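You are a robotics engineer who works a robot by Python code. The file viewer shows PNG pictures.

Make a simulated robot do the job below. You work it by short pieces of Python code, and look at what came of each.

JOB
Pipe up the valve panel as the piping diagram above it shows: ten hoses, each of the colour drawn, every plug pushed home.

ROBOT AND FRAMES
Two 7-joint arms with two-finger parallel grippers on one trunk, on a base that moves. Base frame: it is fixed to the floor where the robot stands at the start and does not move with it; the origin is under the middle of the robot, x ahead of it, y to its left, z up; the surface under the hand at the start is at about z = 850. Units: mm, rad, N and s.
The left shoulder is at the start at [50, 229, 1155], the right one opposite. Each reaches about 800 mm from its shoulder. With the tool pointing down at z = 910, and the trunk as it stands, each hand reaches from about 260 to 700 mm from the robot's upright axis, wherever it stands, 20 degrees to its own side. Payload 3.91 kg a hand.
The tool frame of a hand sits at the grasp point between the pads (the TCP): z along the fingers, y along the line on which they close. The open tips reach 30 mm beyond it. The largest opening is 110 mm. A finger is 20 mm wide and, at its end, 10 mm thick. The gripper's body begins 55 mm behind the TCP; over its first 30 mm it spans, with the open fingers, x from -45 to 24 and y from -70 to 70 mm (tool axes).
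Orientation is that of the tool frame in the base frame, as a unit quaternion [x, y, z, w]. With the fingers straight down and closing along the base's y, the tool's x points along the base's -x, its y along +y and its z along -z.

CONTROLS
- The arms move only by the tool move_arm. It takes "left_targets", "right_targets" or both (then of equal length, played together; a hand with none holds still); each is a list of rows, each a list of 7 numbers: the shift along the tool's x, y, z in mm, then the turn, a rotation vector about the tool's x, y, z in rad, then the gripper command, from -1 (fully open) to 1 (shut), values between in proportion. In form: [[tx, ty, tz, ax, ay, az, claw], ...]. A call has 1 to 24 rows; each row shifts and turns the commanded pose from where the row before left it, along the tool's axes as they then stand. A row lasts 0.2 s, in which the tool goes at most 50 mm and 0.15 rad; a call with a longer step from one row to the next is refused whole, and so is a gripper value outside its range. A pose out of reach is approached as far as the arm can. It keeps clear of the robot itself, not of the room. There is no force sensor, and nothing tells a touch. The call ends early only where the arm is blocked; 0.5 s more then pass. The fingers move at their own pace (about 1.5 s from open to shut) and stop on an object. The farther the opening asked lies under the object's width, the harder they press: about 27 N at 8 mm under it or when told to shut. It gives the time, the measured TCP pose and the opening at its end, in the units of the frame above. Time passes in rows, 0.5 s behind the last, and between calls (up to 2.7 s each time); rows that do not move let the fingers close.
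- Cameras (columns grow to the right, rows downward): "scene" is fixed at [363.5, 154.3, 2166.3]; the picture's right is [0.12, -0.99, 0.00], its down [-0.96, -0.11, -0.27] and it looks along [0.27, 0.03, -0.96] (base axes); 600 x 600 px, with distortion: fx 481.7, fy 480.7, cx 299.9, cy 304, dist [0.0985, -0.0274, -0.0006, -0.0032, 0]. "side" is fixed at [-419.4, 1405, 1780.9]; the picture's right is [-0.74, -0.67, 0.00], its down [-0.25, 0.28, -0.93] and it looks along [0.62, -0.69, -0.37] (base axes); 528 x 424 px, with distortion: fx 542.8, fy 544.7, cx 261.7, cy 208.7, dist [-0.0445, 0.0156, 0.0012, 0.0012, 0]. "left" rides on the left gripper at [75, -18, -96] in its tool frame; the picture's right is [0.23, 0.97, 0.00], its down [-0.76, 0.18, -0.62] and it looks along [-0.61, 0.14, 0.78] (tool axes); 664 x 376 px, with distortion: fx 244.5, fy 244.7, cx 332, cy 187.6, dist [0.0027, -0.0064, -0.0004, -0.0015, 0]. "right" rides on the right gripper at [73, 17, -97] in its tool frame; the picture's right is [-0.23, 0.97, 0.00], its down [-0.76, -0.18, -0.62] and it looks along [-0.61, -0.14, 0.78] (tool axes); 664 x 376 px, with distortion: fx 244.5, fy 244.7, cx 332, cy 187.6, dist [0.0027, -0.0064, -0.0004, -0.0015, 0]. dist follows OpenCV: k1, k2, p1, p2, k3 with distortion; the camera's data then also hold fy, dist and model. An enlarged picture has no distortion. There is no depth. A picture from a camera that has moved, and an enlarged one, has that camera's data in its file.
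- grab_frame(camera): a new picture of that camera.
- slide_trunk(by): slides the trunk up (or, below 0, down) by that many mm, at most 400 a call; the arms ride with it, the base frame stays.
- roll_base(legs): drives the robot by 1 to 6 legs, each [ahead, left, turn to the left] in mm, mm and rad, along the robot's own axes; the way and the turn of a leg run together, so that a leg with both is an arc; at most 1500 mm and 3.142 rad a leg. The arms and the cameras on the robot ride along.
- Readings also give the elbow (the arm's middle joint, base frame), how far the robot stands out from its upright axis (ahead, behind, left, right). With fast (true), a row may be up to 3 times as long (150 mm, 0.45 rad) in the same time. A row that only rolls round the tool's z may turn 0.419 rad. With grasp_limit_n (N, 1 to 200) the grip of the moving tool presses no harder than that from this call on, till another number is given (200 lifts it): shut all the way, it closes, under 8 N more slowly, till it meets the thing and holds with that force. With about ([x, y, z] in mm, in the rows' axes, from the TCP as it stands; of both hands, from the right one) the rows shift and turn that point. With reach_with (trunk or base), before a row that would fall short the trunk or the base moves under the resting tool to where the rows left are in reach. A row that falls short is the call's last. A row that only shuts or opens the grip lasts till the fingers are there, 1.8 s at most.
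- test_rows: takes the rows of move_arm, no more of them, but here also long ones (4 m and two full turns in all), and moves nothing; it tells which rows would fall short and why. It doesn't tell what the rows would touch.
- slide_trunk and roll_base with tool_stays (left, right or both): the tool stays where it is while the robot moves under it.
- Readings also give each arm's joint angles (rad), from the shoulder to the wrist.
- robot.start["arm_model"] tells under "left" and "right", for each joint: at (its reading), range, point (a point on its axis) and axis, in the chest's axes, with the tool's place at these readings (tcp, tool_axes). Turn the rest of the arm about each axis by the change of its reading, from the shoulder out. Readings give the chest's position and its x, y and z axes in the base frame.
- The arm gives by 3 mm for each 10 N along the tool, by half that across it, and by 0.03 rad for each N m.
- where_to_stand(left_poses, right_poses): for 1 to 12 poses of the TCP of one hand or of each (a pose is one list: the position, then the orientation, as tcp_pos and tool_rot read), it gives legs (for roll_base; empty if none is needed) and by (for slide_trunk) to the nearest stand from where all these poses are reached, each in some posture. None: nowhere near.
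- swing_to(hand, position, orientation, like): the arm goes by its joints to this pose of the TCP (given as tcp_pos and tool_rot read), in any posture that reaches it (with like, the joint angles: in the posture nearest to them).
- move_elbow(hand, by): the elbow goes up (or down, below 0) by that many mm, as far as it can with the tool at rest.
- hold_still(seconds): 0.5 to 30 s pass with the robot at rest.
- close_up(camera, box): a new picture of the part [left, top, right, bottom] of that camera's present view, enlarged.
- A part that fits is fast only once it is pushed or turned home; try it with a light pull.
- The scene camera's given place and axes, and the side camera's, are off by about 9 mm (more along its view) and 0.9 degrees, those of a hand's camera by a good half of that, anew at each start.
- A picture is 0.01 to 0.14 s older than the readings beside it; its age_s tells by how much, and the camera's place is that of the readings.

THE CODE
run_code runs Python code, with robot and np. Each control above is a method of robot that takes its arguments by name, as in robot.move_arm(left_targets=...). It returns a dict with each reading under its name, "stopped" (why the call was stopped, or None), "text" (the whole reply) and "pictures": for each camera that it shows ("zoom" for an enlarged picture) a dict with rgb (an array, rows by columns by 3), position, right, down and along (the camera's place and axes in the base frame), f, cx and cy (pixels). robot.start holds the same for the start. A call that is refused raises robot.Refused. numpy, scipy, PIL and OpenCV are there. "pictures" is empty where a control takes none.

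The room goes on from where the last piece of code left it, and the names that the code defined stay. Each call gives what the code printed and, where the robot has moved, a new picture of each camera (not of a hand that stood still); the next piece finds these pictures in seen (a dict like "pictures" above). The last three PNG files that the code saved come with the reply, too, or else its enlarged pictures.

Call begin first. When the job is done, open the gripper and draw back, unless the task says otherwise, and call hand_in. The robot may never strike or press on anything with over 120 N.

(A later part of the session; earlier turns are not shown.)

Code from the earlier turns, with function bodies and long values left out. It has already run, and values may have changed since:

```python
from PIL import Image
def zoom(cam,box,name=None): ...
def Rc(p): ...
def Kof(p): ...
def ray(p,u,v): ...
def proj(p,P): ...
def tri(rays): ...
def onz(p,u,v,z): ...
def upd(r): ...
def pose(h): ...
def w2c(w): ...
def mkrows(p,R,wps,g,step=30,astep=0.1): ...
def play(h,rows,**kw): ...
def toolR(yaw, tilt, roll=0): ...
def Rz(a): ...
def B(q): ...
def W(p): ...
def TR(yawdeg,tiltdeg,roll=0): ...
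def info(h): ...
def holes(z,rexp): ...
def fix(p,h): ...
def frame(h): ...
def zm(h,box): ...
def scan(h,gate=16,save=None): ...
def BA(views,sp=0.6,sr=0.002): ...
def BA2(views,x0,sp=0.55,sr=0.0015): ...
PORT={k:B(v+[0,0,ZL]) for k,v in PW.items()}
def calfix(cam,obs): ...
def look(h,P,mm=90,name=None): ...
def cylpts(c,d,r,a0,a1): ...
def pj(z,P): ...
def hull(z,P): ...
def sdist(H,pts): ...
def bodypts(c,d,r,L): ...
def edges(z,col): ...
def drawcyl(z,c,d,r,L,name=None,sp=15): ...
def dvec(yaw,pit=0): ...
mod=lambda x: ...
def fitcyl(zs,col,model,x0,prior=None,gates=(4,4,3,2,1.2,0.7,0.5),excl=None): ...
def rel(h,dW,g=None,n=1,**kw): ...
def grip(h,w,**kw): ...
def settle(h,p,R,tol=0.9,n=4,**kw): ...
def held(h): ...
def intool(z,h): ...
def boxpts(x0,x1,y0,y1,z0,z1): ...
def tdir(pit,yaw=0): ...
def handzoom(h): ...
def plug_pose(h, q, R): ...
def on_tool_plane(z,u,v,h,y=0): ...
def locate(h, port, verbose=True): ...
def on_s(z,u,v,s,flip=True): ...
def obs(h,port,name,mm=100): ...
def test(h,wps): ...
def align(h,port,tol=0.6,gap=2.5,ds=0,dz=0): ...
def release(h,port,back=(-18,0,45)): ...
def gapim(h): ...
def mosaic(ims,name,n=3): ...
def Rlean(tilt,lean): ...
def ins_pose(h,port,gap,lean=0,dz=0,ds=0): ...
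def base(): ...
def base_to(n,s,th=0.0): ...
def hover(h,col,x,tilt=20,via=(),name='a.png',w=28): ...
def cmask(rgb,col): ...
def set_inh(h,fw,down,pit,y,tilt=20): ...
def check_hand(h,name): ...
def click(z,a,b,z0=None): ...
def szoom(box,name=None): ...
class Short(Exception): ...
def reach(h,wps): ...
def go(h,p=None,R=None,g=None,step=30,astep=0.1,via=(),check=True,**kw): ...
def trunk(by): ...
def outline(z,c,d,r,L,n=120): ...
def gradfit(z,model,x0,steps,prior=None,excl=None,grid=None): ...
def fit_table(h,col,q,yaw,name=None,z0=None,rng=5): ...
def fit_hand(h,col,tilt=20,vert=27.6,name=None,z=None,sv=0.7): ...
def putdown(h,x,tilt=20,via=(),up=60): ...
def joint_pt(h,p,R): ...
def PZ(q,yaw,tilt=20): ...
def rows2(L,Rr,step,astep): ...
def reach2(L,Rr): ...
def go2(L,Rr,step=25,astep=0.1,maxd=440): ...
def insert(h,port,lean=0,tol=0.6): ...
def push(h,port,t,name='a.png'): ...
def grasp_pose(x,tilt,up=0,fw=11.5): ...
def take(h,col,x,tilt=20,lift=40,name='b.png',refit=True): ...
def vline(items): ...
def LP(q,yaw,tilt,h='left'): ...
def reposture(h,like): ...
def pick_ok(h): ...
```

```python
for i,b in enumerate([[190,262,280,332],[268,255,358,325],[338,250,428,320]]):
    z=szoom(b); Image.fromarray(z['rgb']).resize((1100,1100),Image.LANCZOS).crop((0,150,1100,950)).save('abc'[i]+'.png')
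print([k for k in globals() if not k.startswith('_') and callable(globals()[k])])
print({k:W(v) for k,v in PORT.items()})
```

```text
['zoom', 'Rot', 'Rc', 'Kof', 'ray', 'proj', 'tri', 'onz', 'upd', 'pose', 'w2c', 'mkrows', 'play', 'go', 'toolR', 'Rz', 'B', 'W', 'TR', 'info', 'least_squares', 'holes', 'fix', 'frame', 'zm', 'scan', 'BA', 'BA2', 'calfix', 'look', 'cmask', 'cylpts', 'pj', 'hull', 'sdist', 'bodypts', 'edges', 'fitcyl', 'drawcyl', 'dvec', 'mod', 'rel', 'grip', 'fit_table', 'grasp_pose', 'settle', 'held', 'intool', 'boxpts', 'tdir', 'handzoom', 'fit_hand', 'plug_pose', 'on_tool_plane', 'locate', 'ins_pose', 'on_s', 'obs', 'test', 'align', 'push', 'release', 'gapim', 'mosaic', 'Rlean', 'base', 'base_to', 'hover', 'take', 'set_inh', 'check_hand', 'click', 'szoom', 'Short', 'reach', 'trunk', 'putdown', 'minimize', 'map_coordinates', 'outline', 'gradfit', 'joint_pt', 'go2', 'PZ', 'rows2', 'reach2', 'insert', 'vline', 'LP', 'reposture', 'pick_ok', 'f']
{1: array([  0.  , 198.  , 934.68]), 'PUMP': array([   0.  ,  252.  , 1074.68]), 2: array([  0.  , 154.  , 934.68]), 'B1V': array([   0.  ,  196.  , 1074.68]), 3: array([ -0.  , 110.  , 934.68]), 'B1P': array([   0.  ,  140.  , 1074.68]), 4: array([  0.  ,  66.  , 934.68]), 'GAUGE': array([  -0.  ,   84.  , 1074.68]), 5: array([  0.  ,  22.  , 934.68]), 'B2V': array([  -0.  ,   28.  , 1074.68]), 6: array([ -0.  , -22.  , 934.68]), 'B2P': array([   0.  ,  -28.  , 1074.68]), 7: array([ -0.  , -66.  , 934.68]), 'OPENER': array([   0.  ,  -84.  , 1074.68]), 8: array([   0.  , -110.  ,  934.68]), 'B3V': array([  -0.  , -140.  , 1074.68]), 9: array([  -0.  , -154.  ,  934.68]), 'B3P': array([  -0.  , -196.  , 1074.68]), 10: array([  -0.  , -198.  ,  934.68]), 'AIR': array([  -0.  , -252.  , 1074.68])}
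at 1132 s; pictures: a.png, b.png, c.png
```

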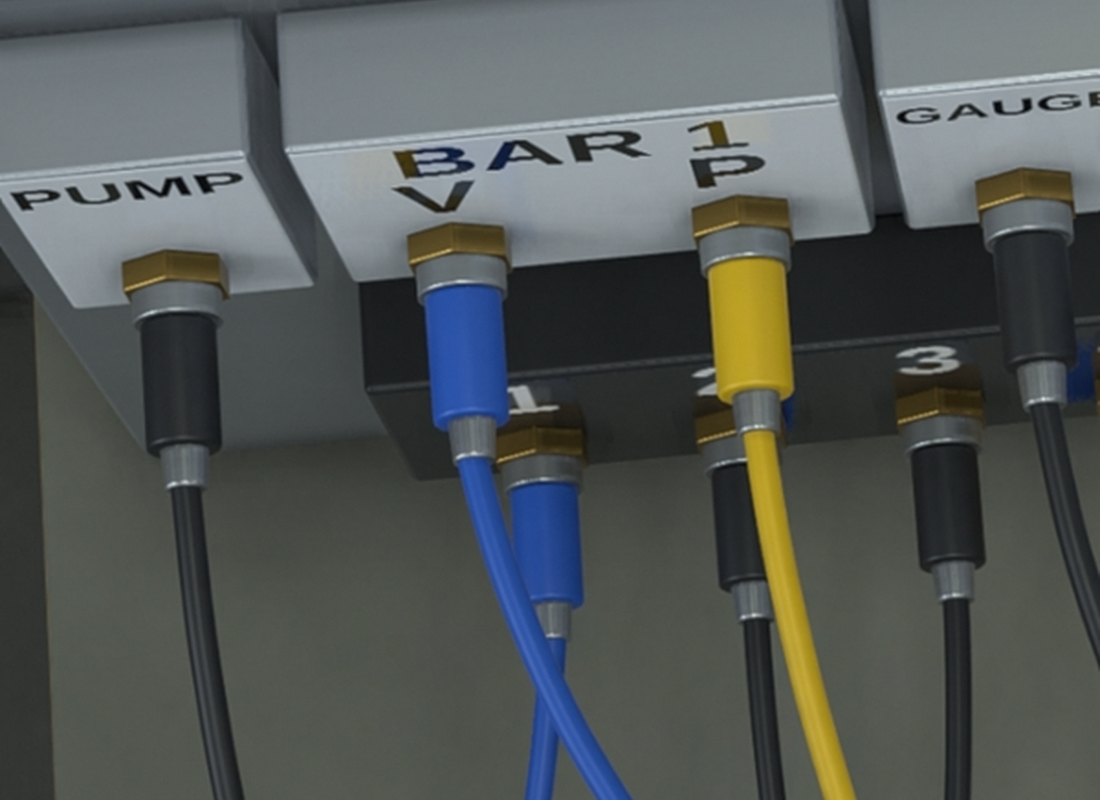

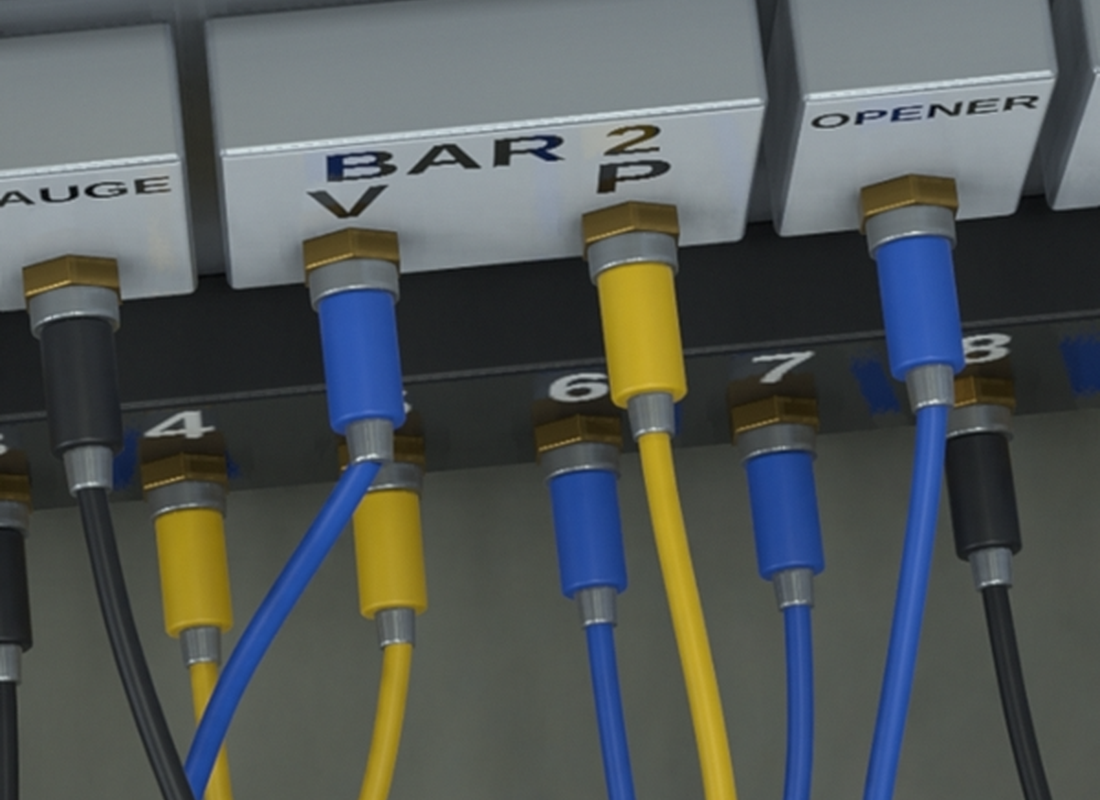

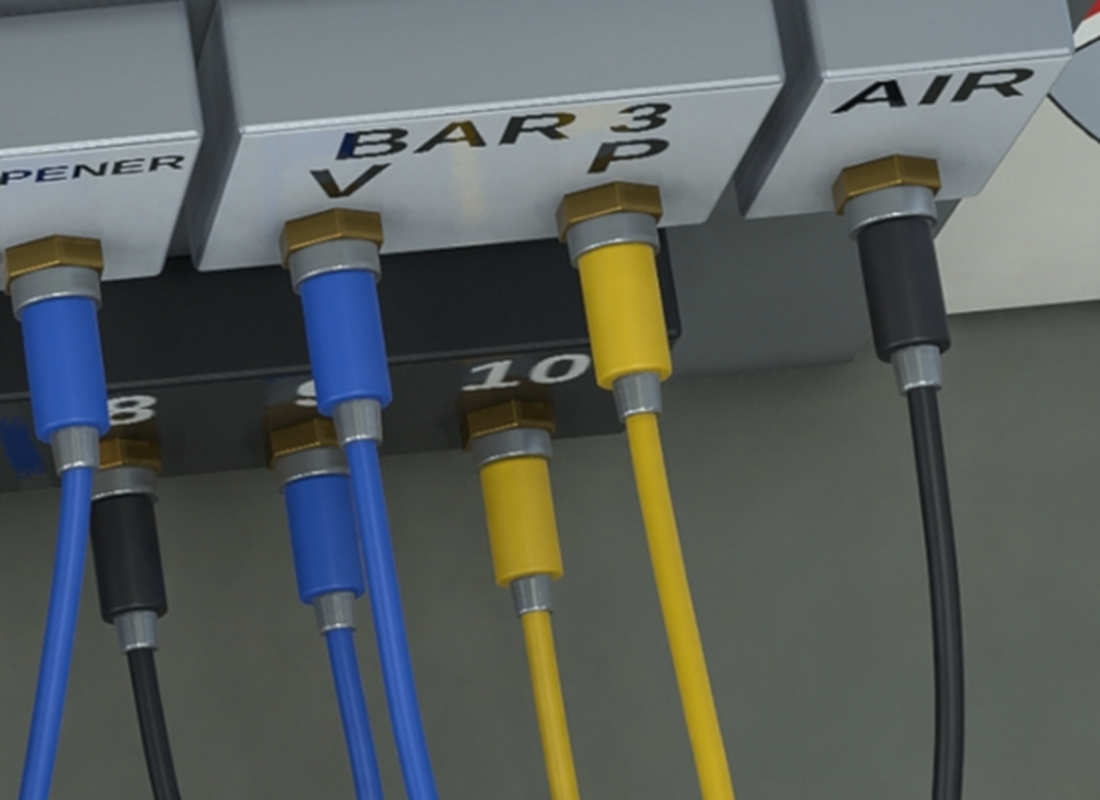

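```python
z=szoom([150,130,470,330]); 
# rectify the diagram from two sharper zooms
za=szoom([150,150,320,320]); zb=szoom([300,130,470,300])
im=Image.new('RGB',(1200,330)); im.paste(Image.fromarray(za['rgb']).crop((0,100,600,430)),(0,0)); im.paste(Image.fromarray(zb['rgb']).crop((0,130,600,460)),(600,0)); im.resize((1600,440),Image.LANCZOS).save('a.png')
z=szoom([305,285,405,385]); Image.fromarray(z['rgb']).resize((1000,1000),Image.LANCZOS).save('b.png')
z=szoom([215,290,315,390]); Image.fromarray(z['rgb']).resize((1000,1000),Image.LANCZOS).save('c.png')
```

```text
at 1132 s; pictures: a.png, b.png, c.png
```

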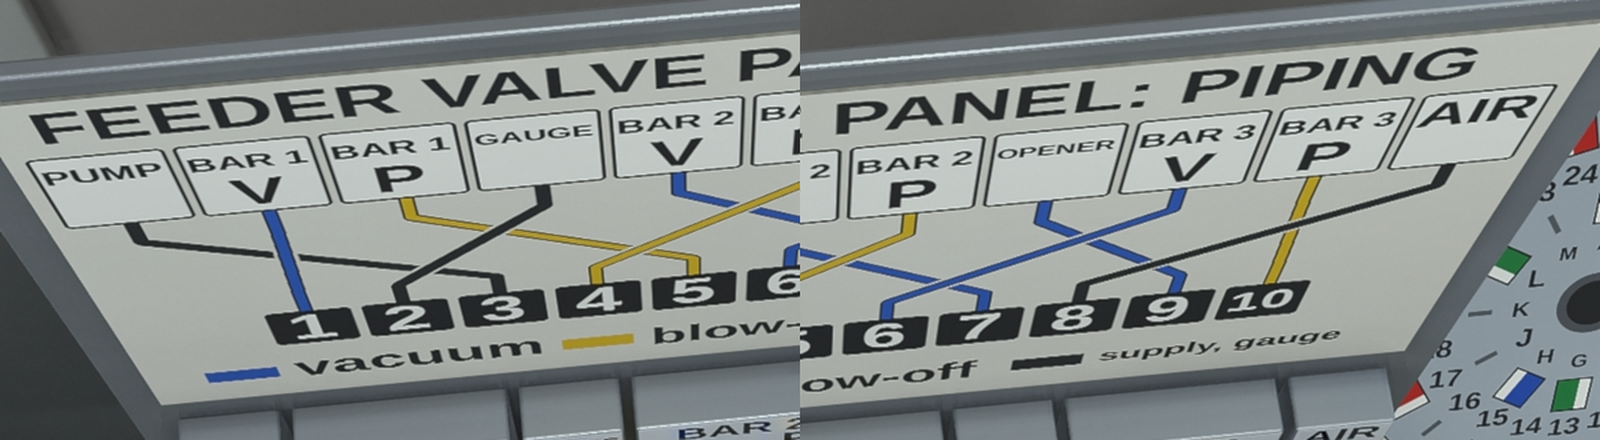

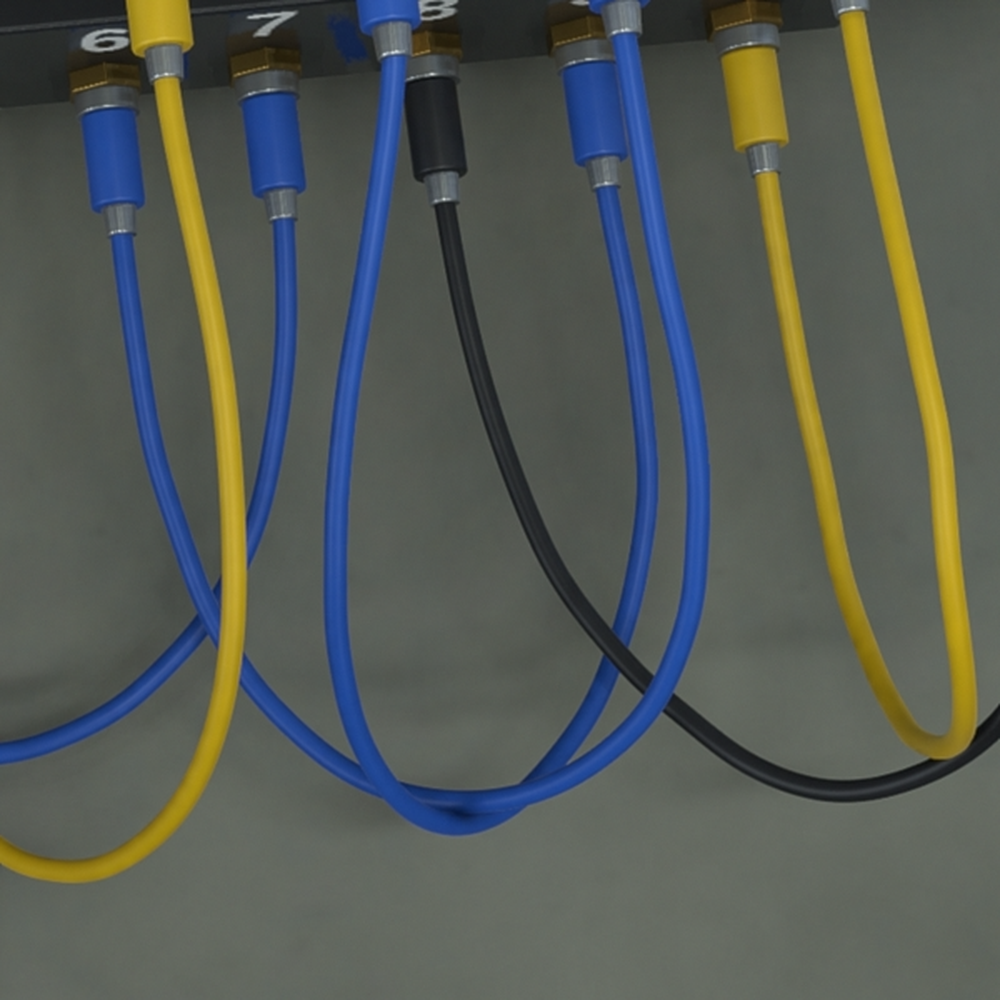

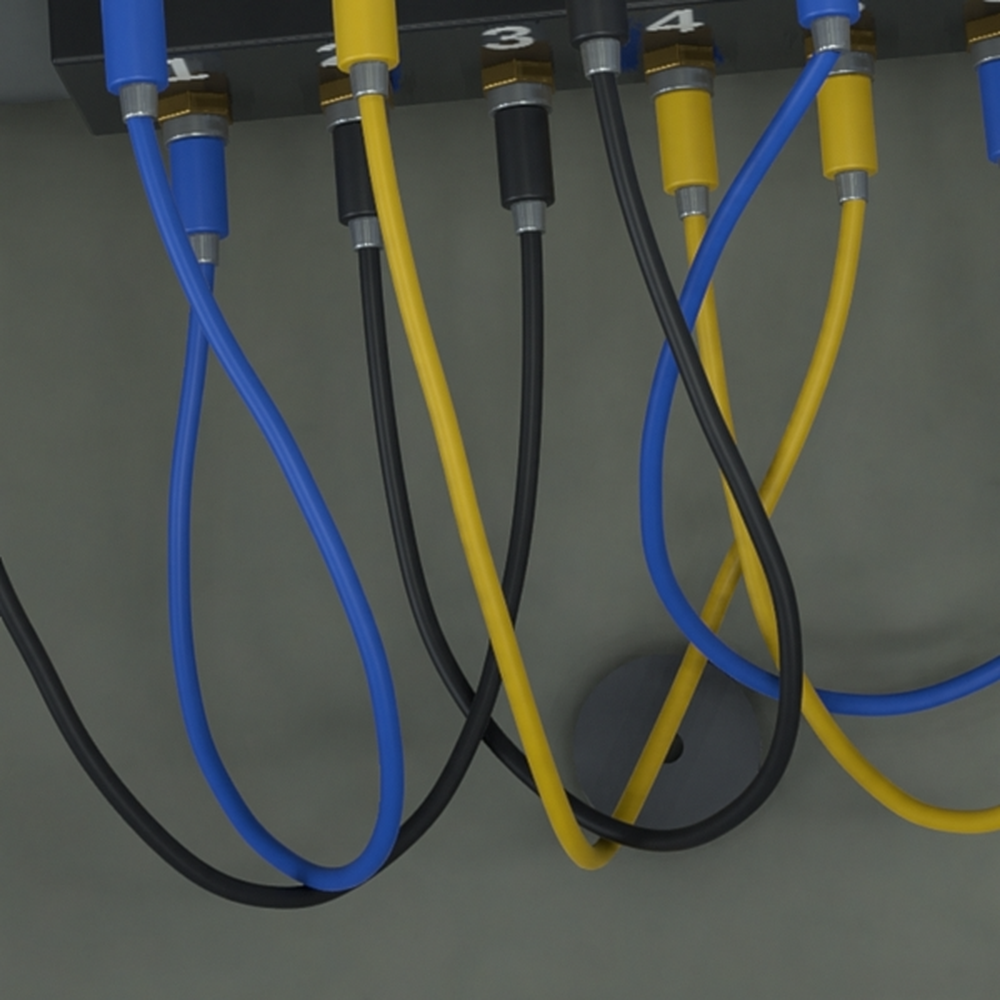

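```python
boxes=[[190,262,280,332],[268,255,358,325],[338,250,428,320]]
before=[szoom(b)['rgb'] for b in boxes]
grip('left',110); grip('right',110)
go('right',*PZ([-420,-380,1150],-70),step=20)
r=robot.hold_still(seconds=20)
after=[szoom(b)['rgb'] for b in boxes]
rows=[]
for a,b in zip(before,after):
    a=a.astype(float); b=b.astype(float); b2=b*(a.mean((0,1))/b.mean((0,1)))
    d=np.clip(np.abs(a-b2).mean(2)*4,0,255).astype(np.uint8)
    rows.append(np.vstack([b[80:450].astype(np.uint8),np.dstack([d]*3)[80:450]]))
Image.fromarray(np.hstack(rows)).save('a.png')
s0=robot.start['pictures']['scene']['rgb']; s1=robot.grab_frame(camera='scene')['pictures']['scene']['rgb']
Image.fromarray(np.hstack([s0[130:480,120:600],s1[130:480,120:600]])).resize((1728,630),Image.LANCZOS).save('b.png')
info('left'); info('right')
```

```text
left W [-260.4   479.36 1168.7 ] j [ 2.24  1.29 -1.77  2.08 -1.53  1.77 -1.88] w 109.9 elb [-518.48  645.73 1253.9 ]
right W [-422.87 -380.49 1148.9 ] j [ 1.67  1.91 -1.11  2.22 -1.63  2.   -1.71] w 110.0 elb [-700.71 -401.51 1192.7 ]
at 1156 s; pictures: scene, right, left, side, a.png, b.png
```

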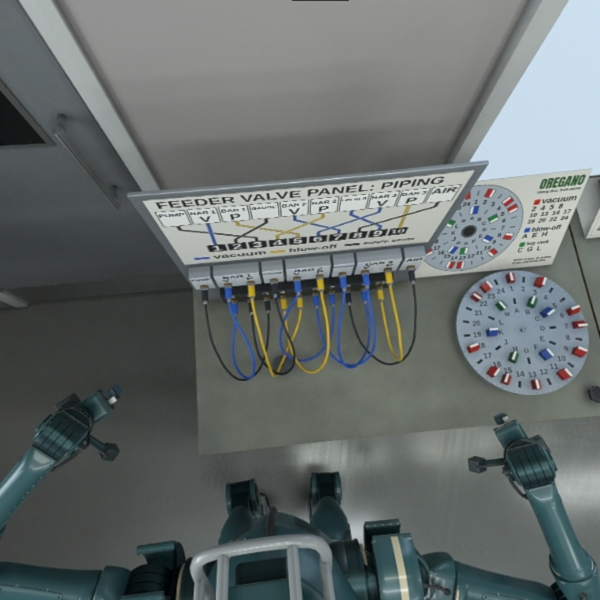

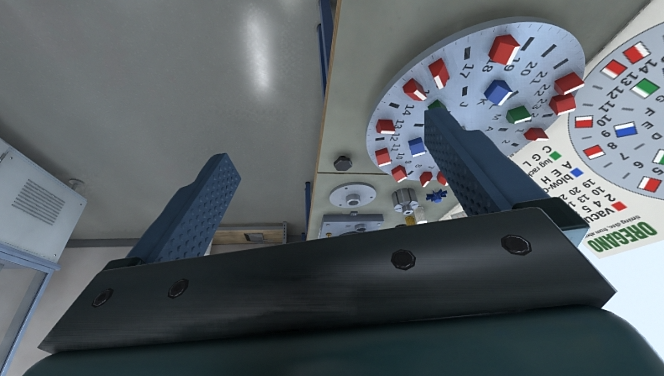

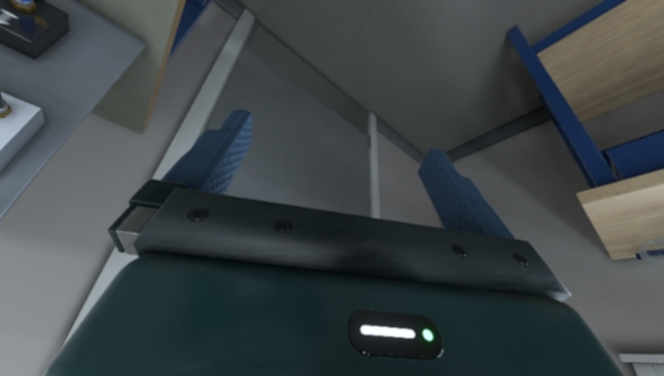

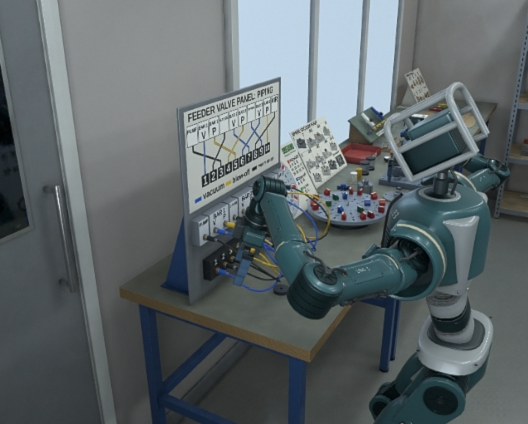

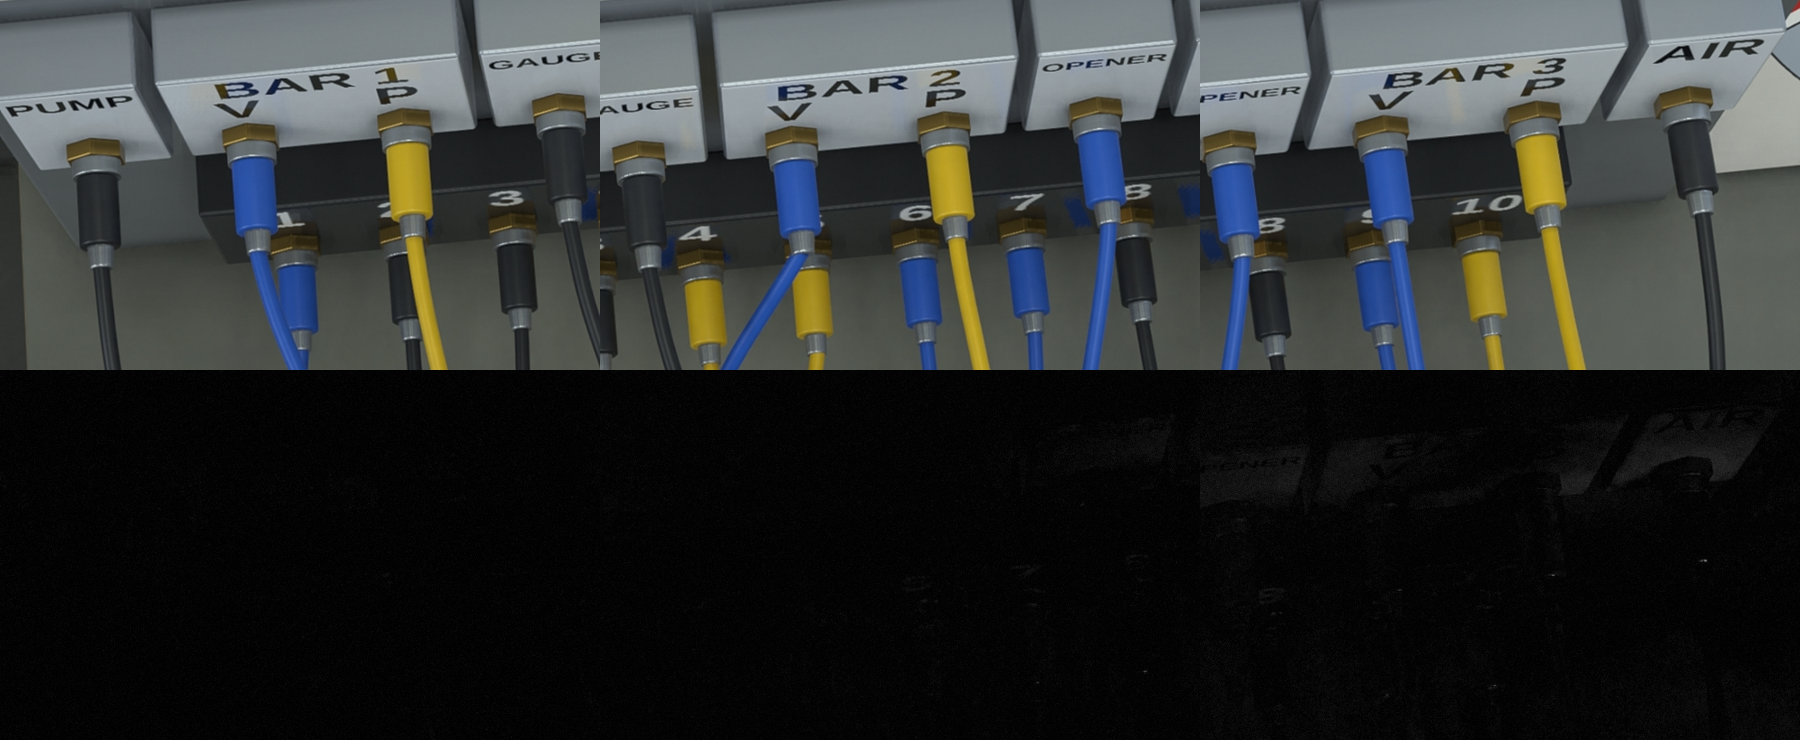

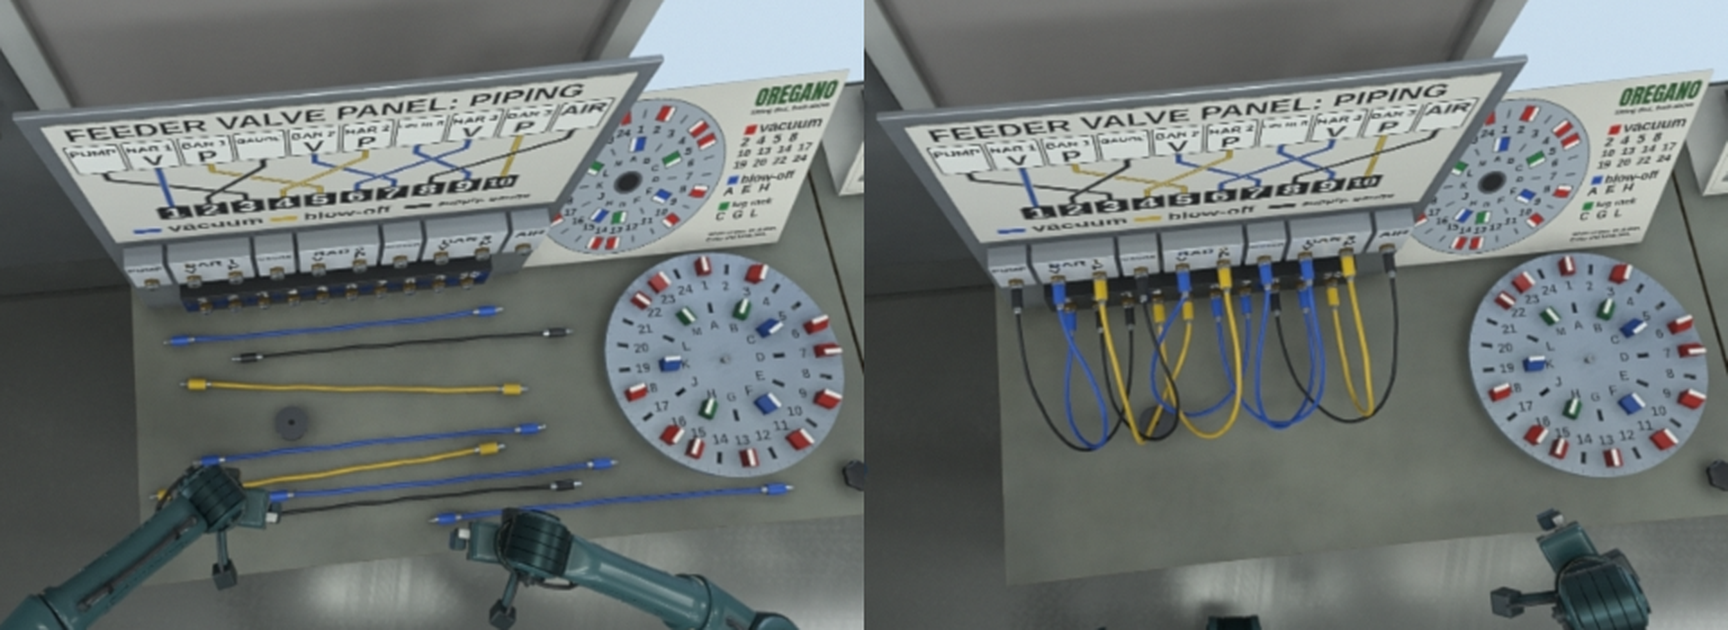

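Request:
hand_in()

```text
Handed in.
```

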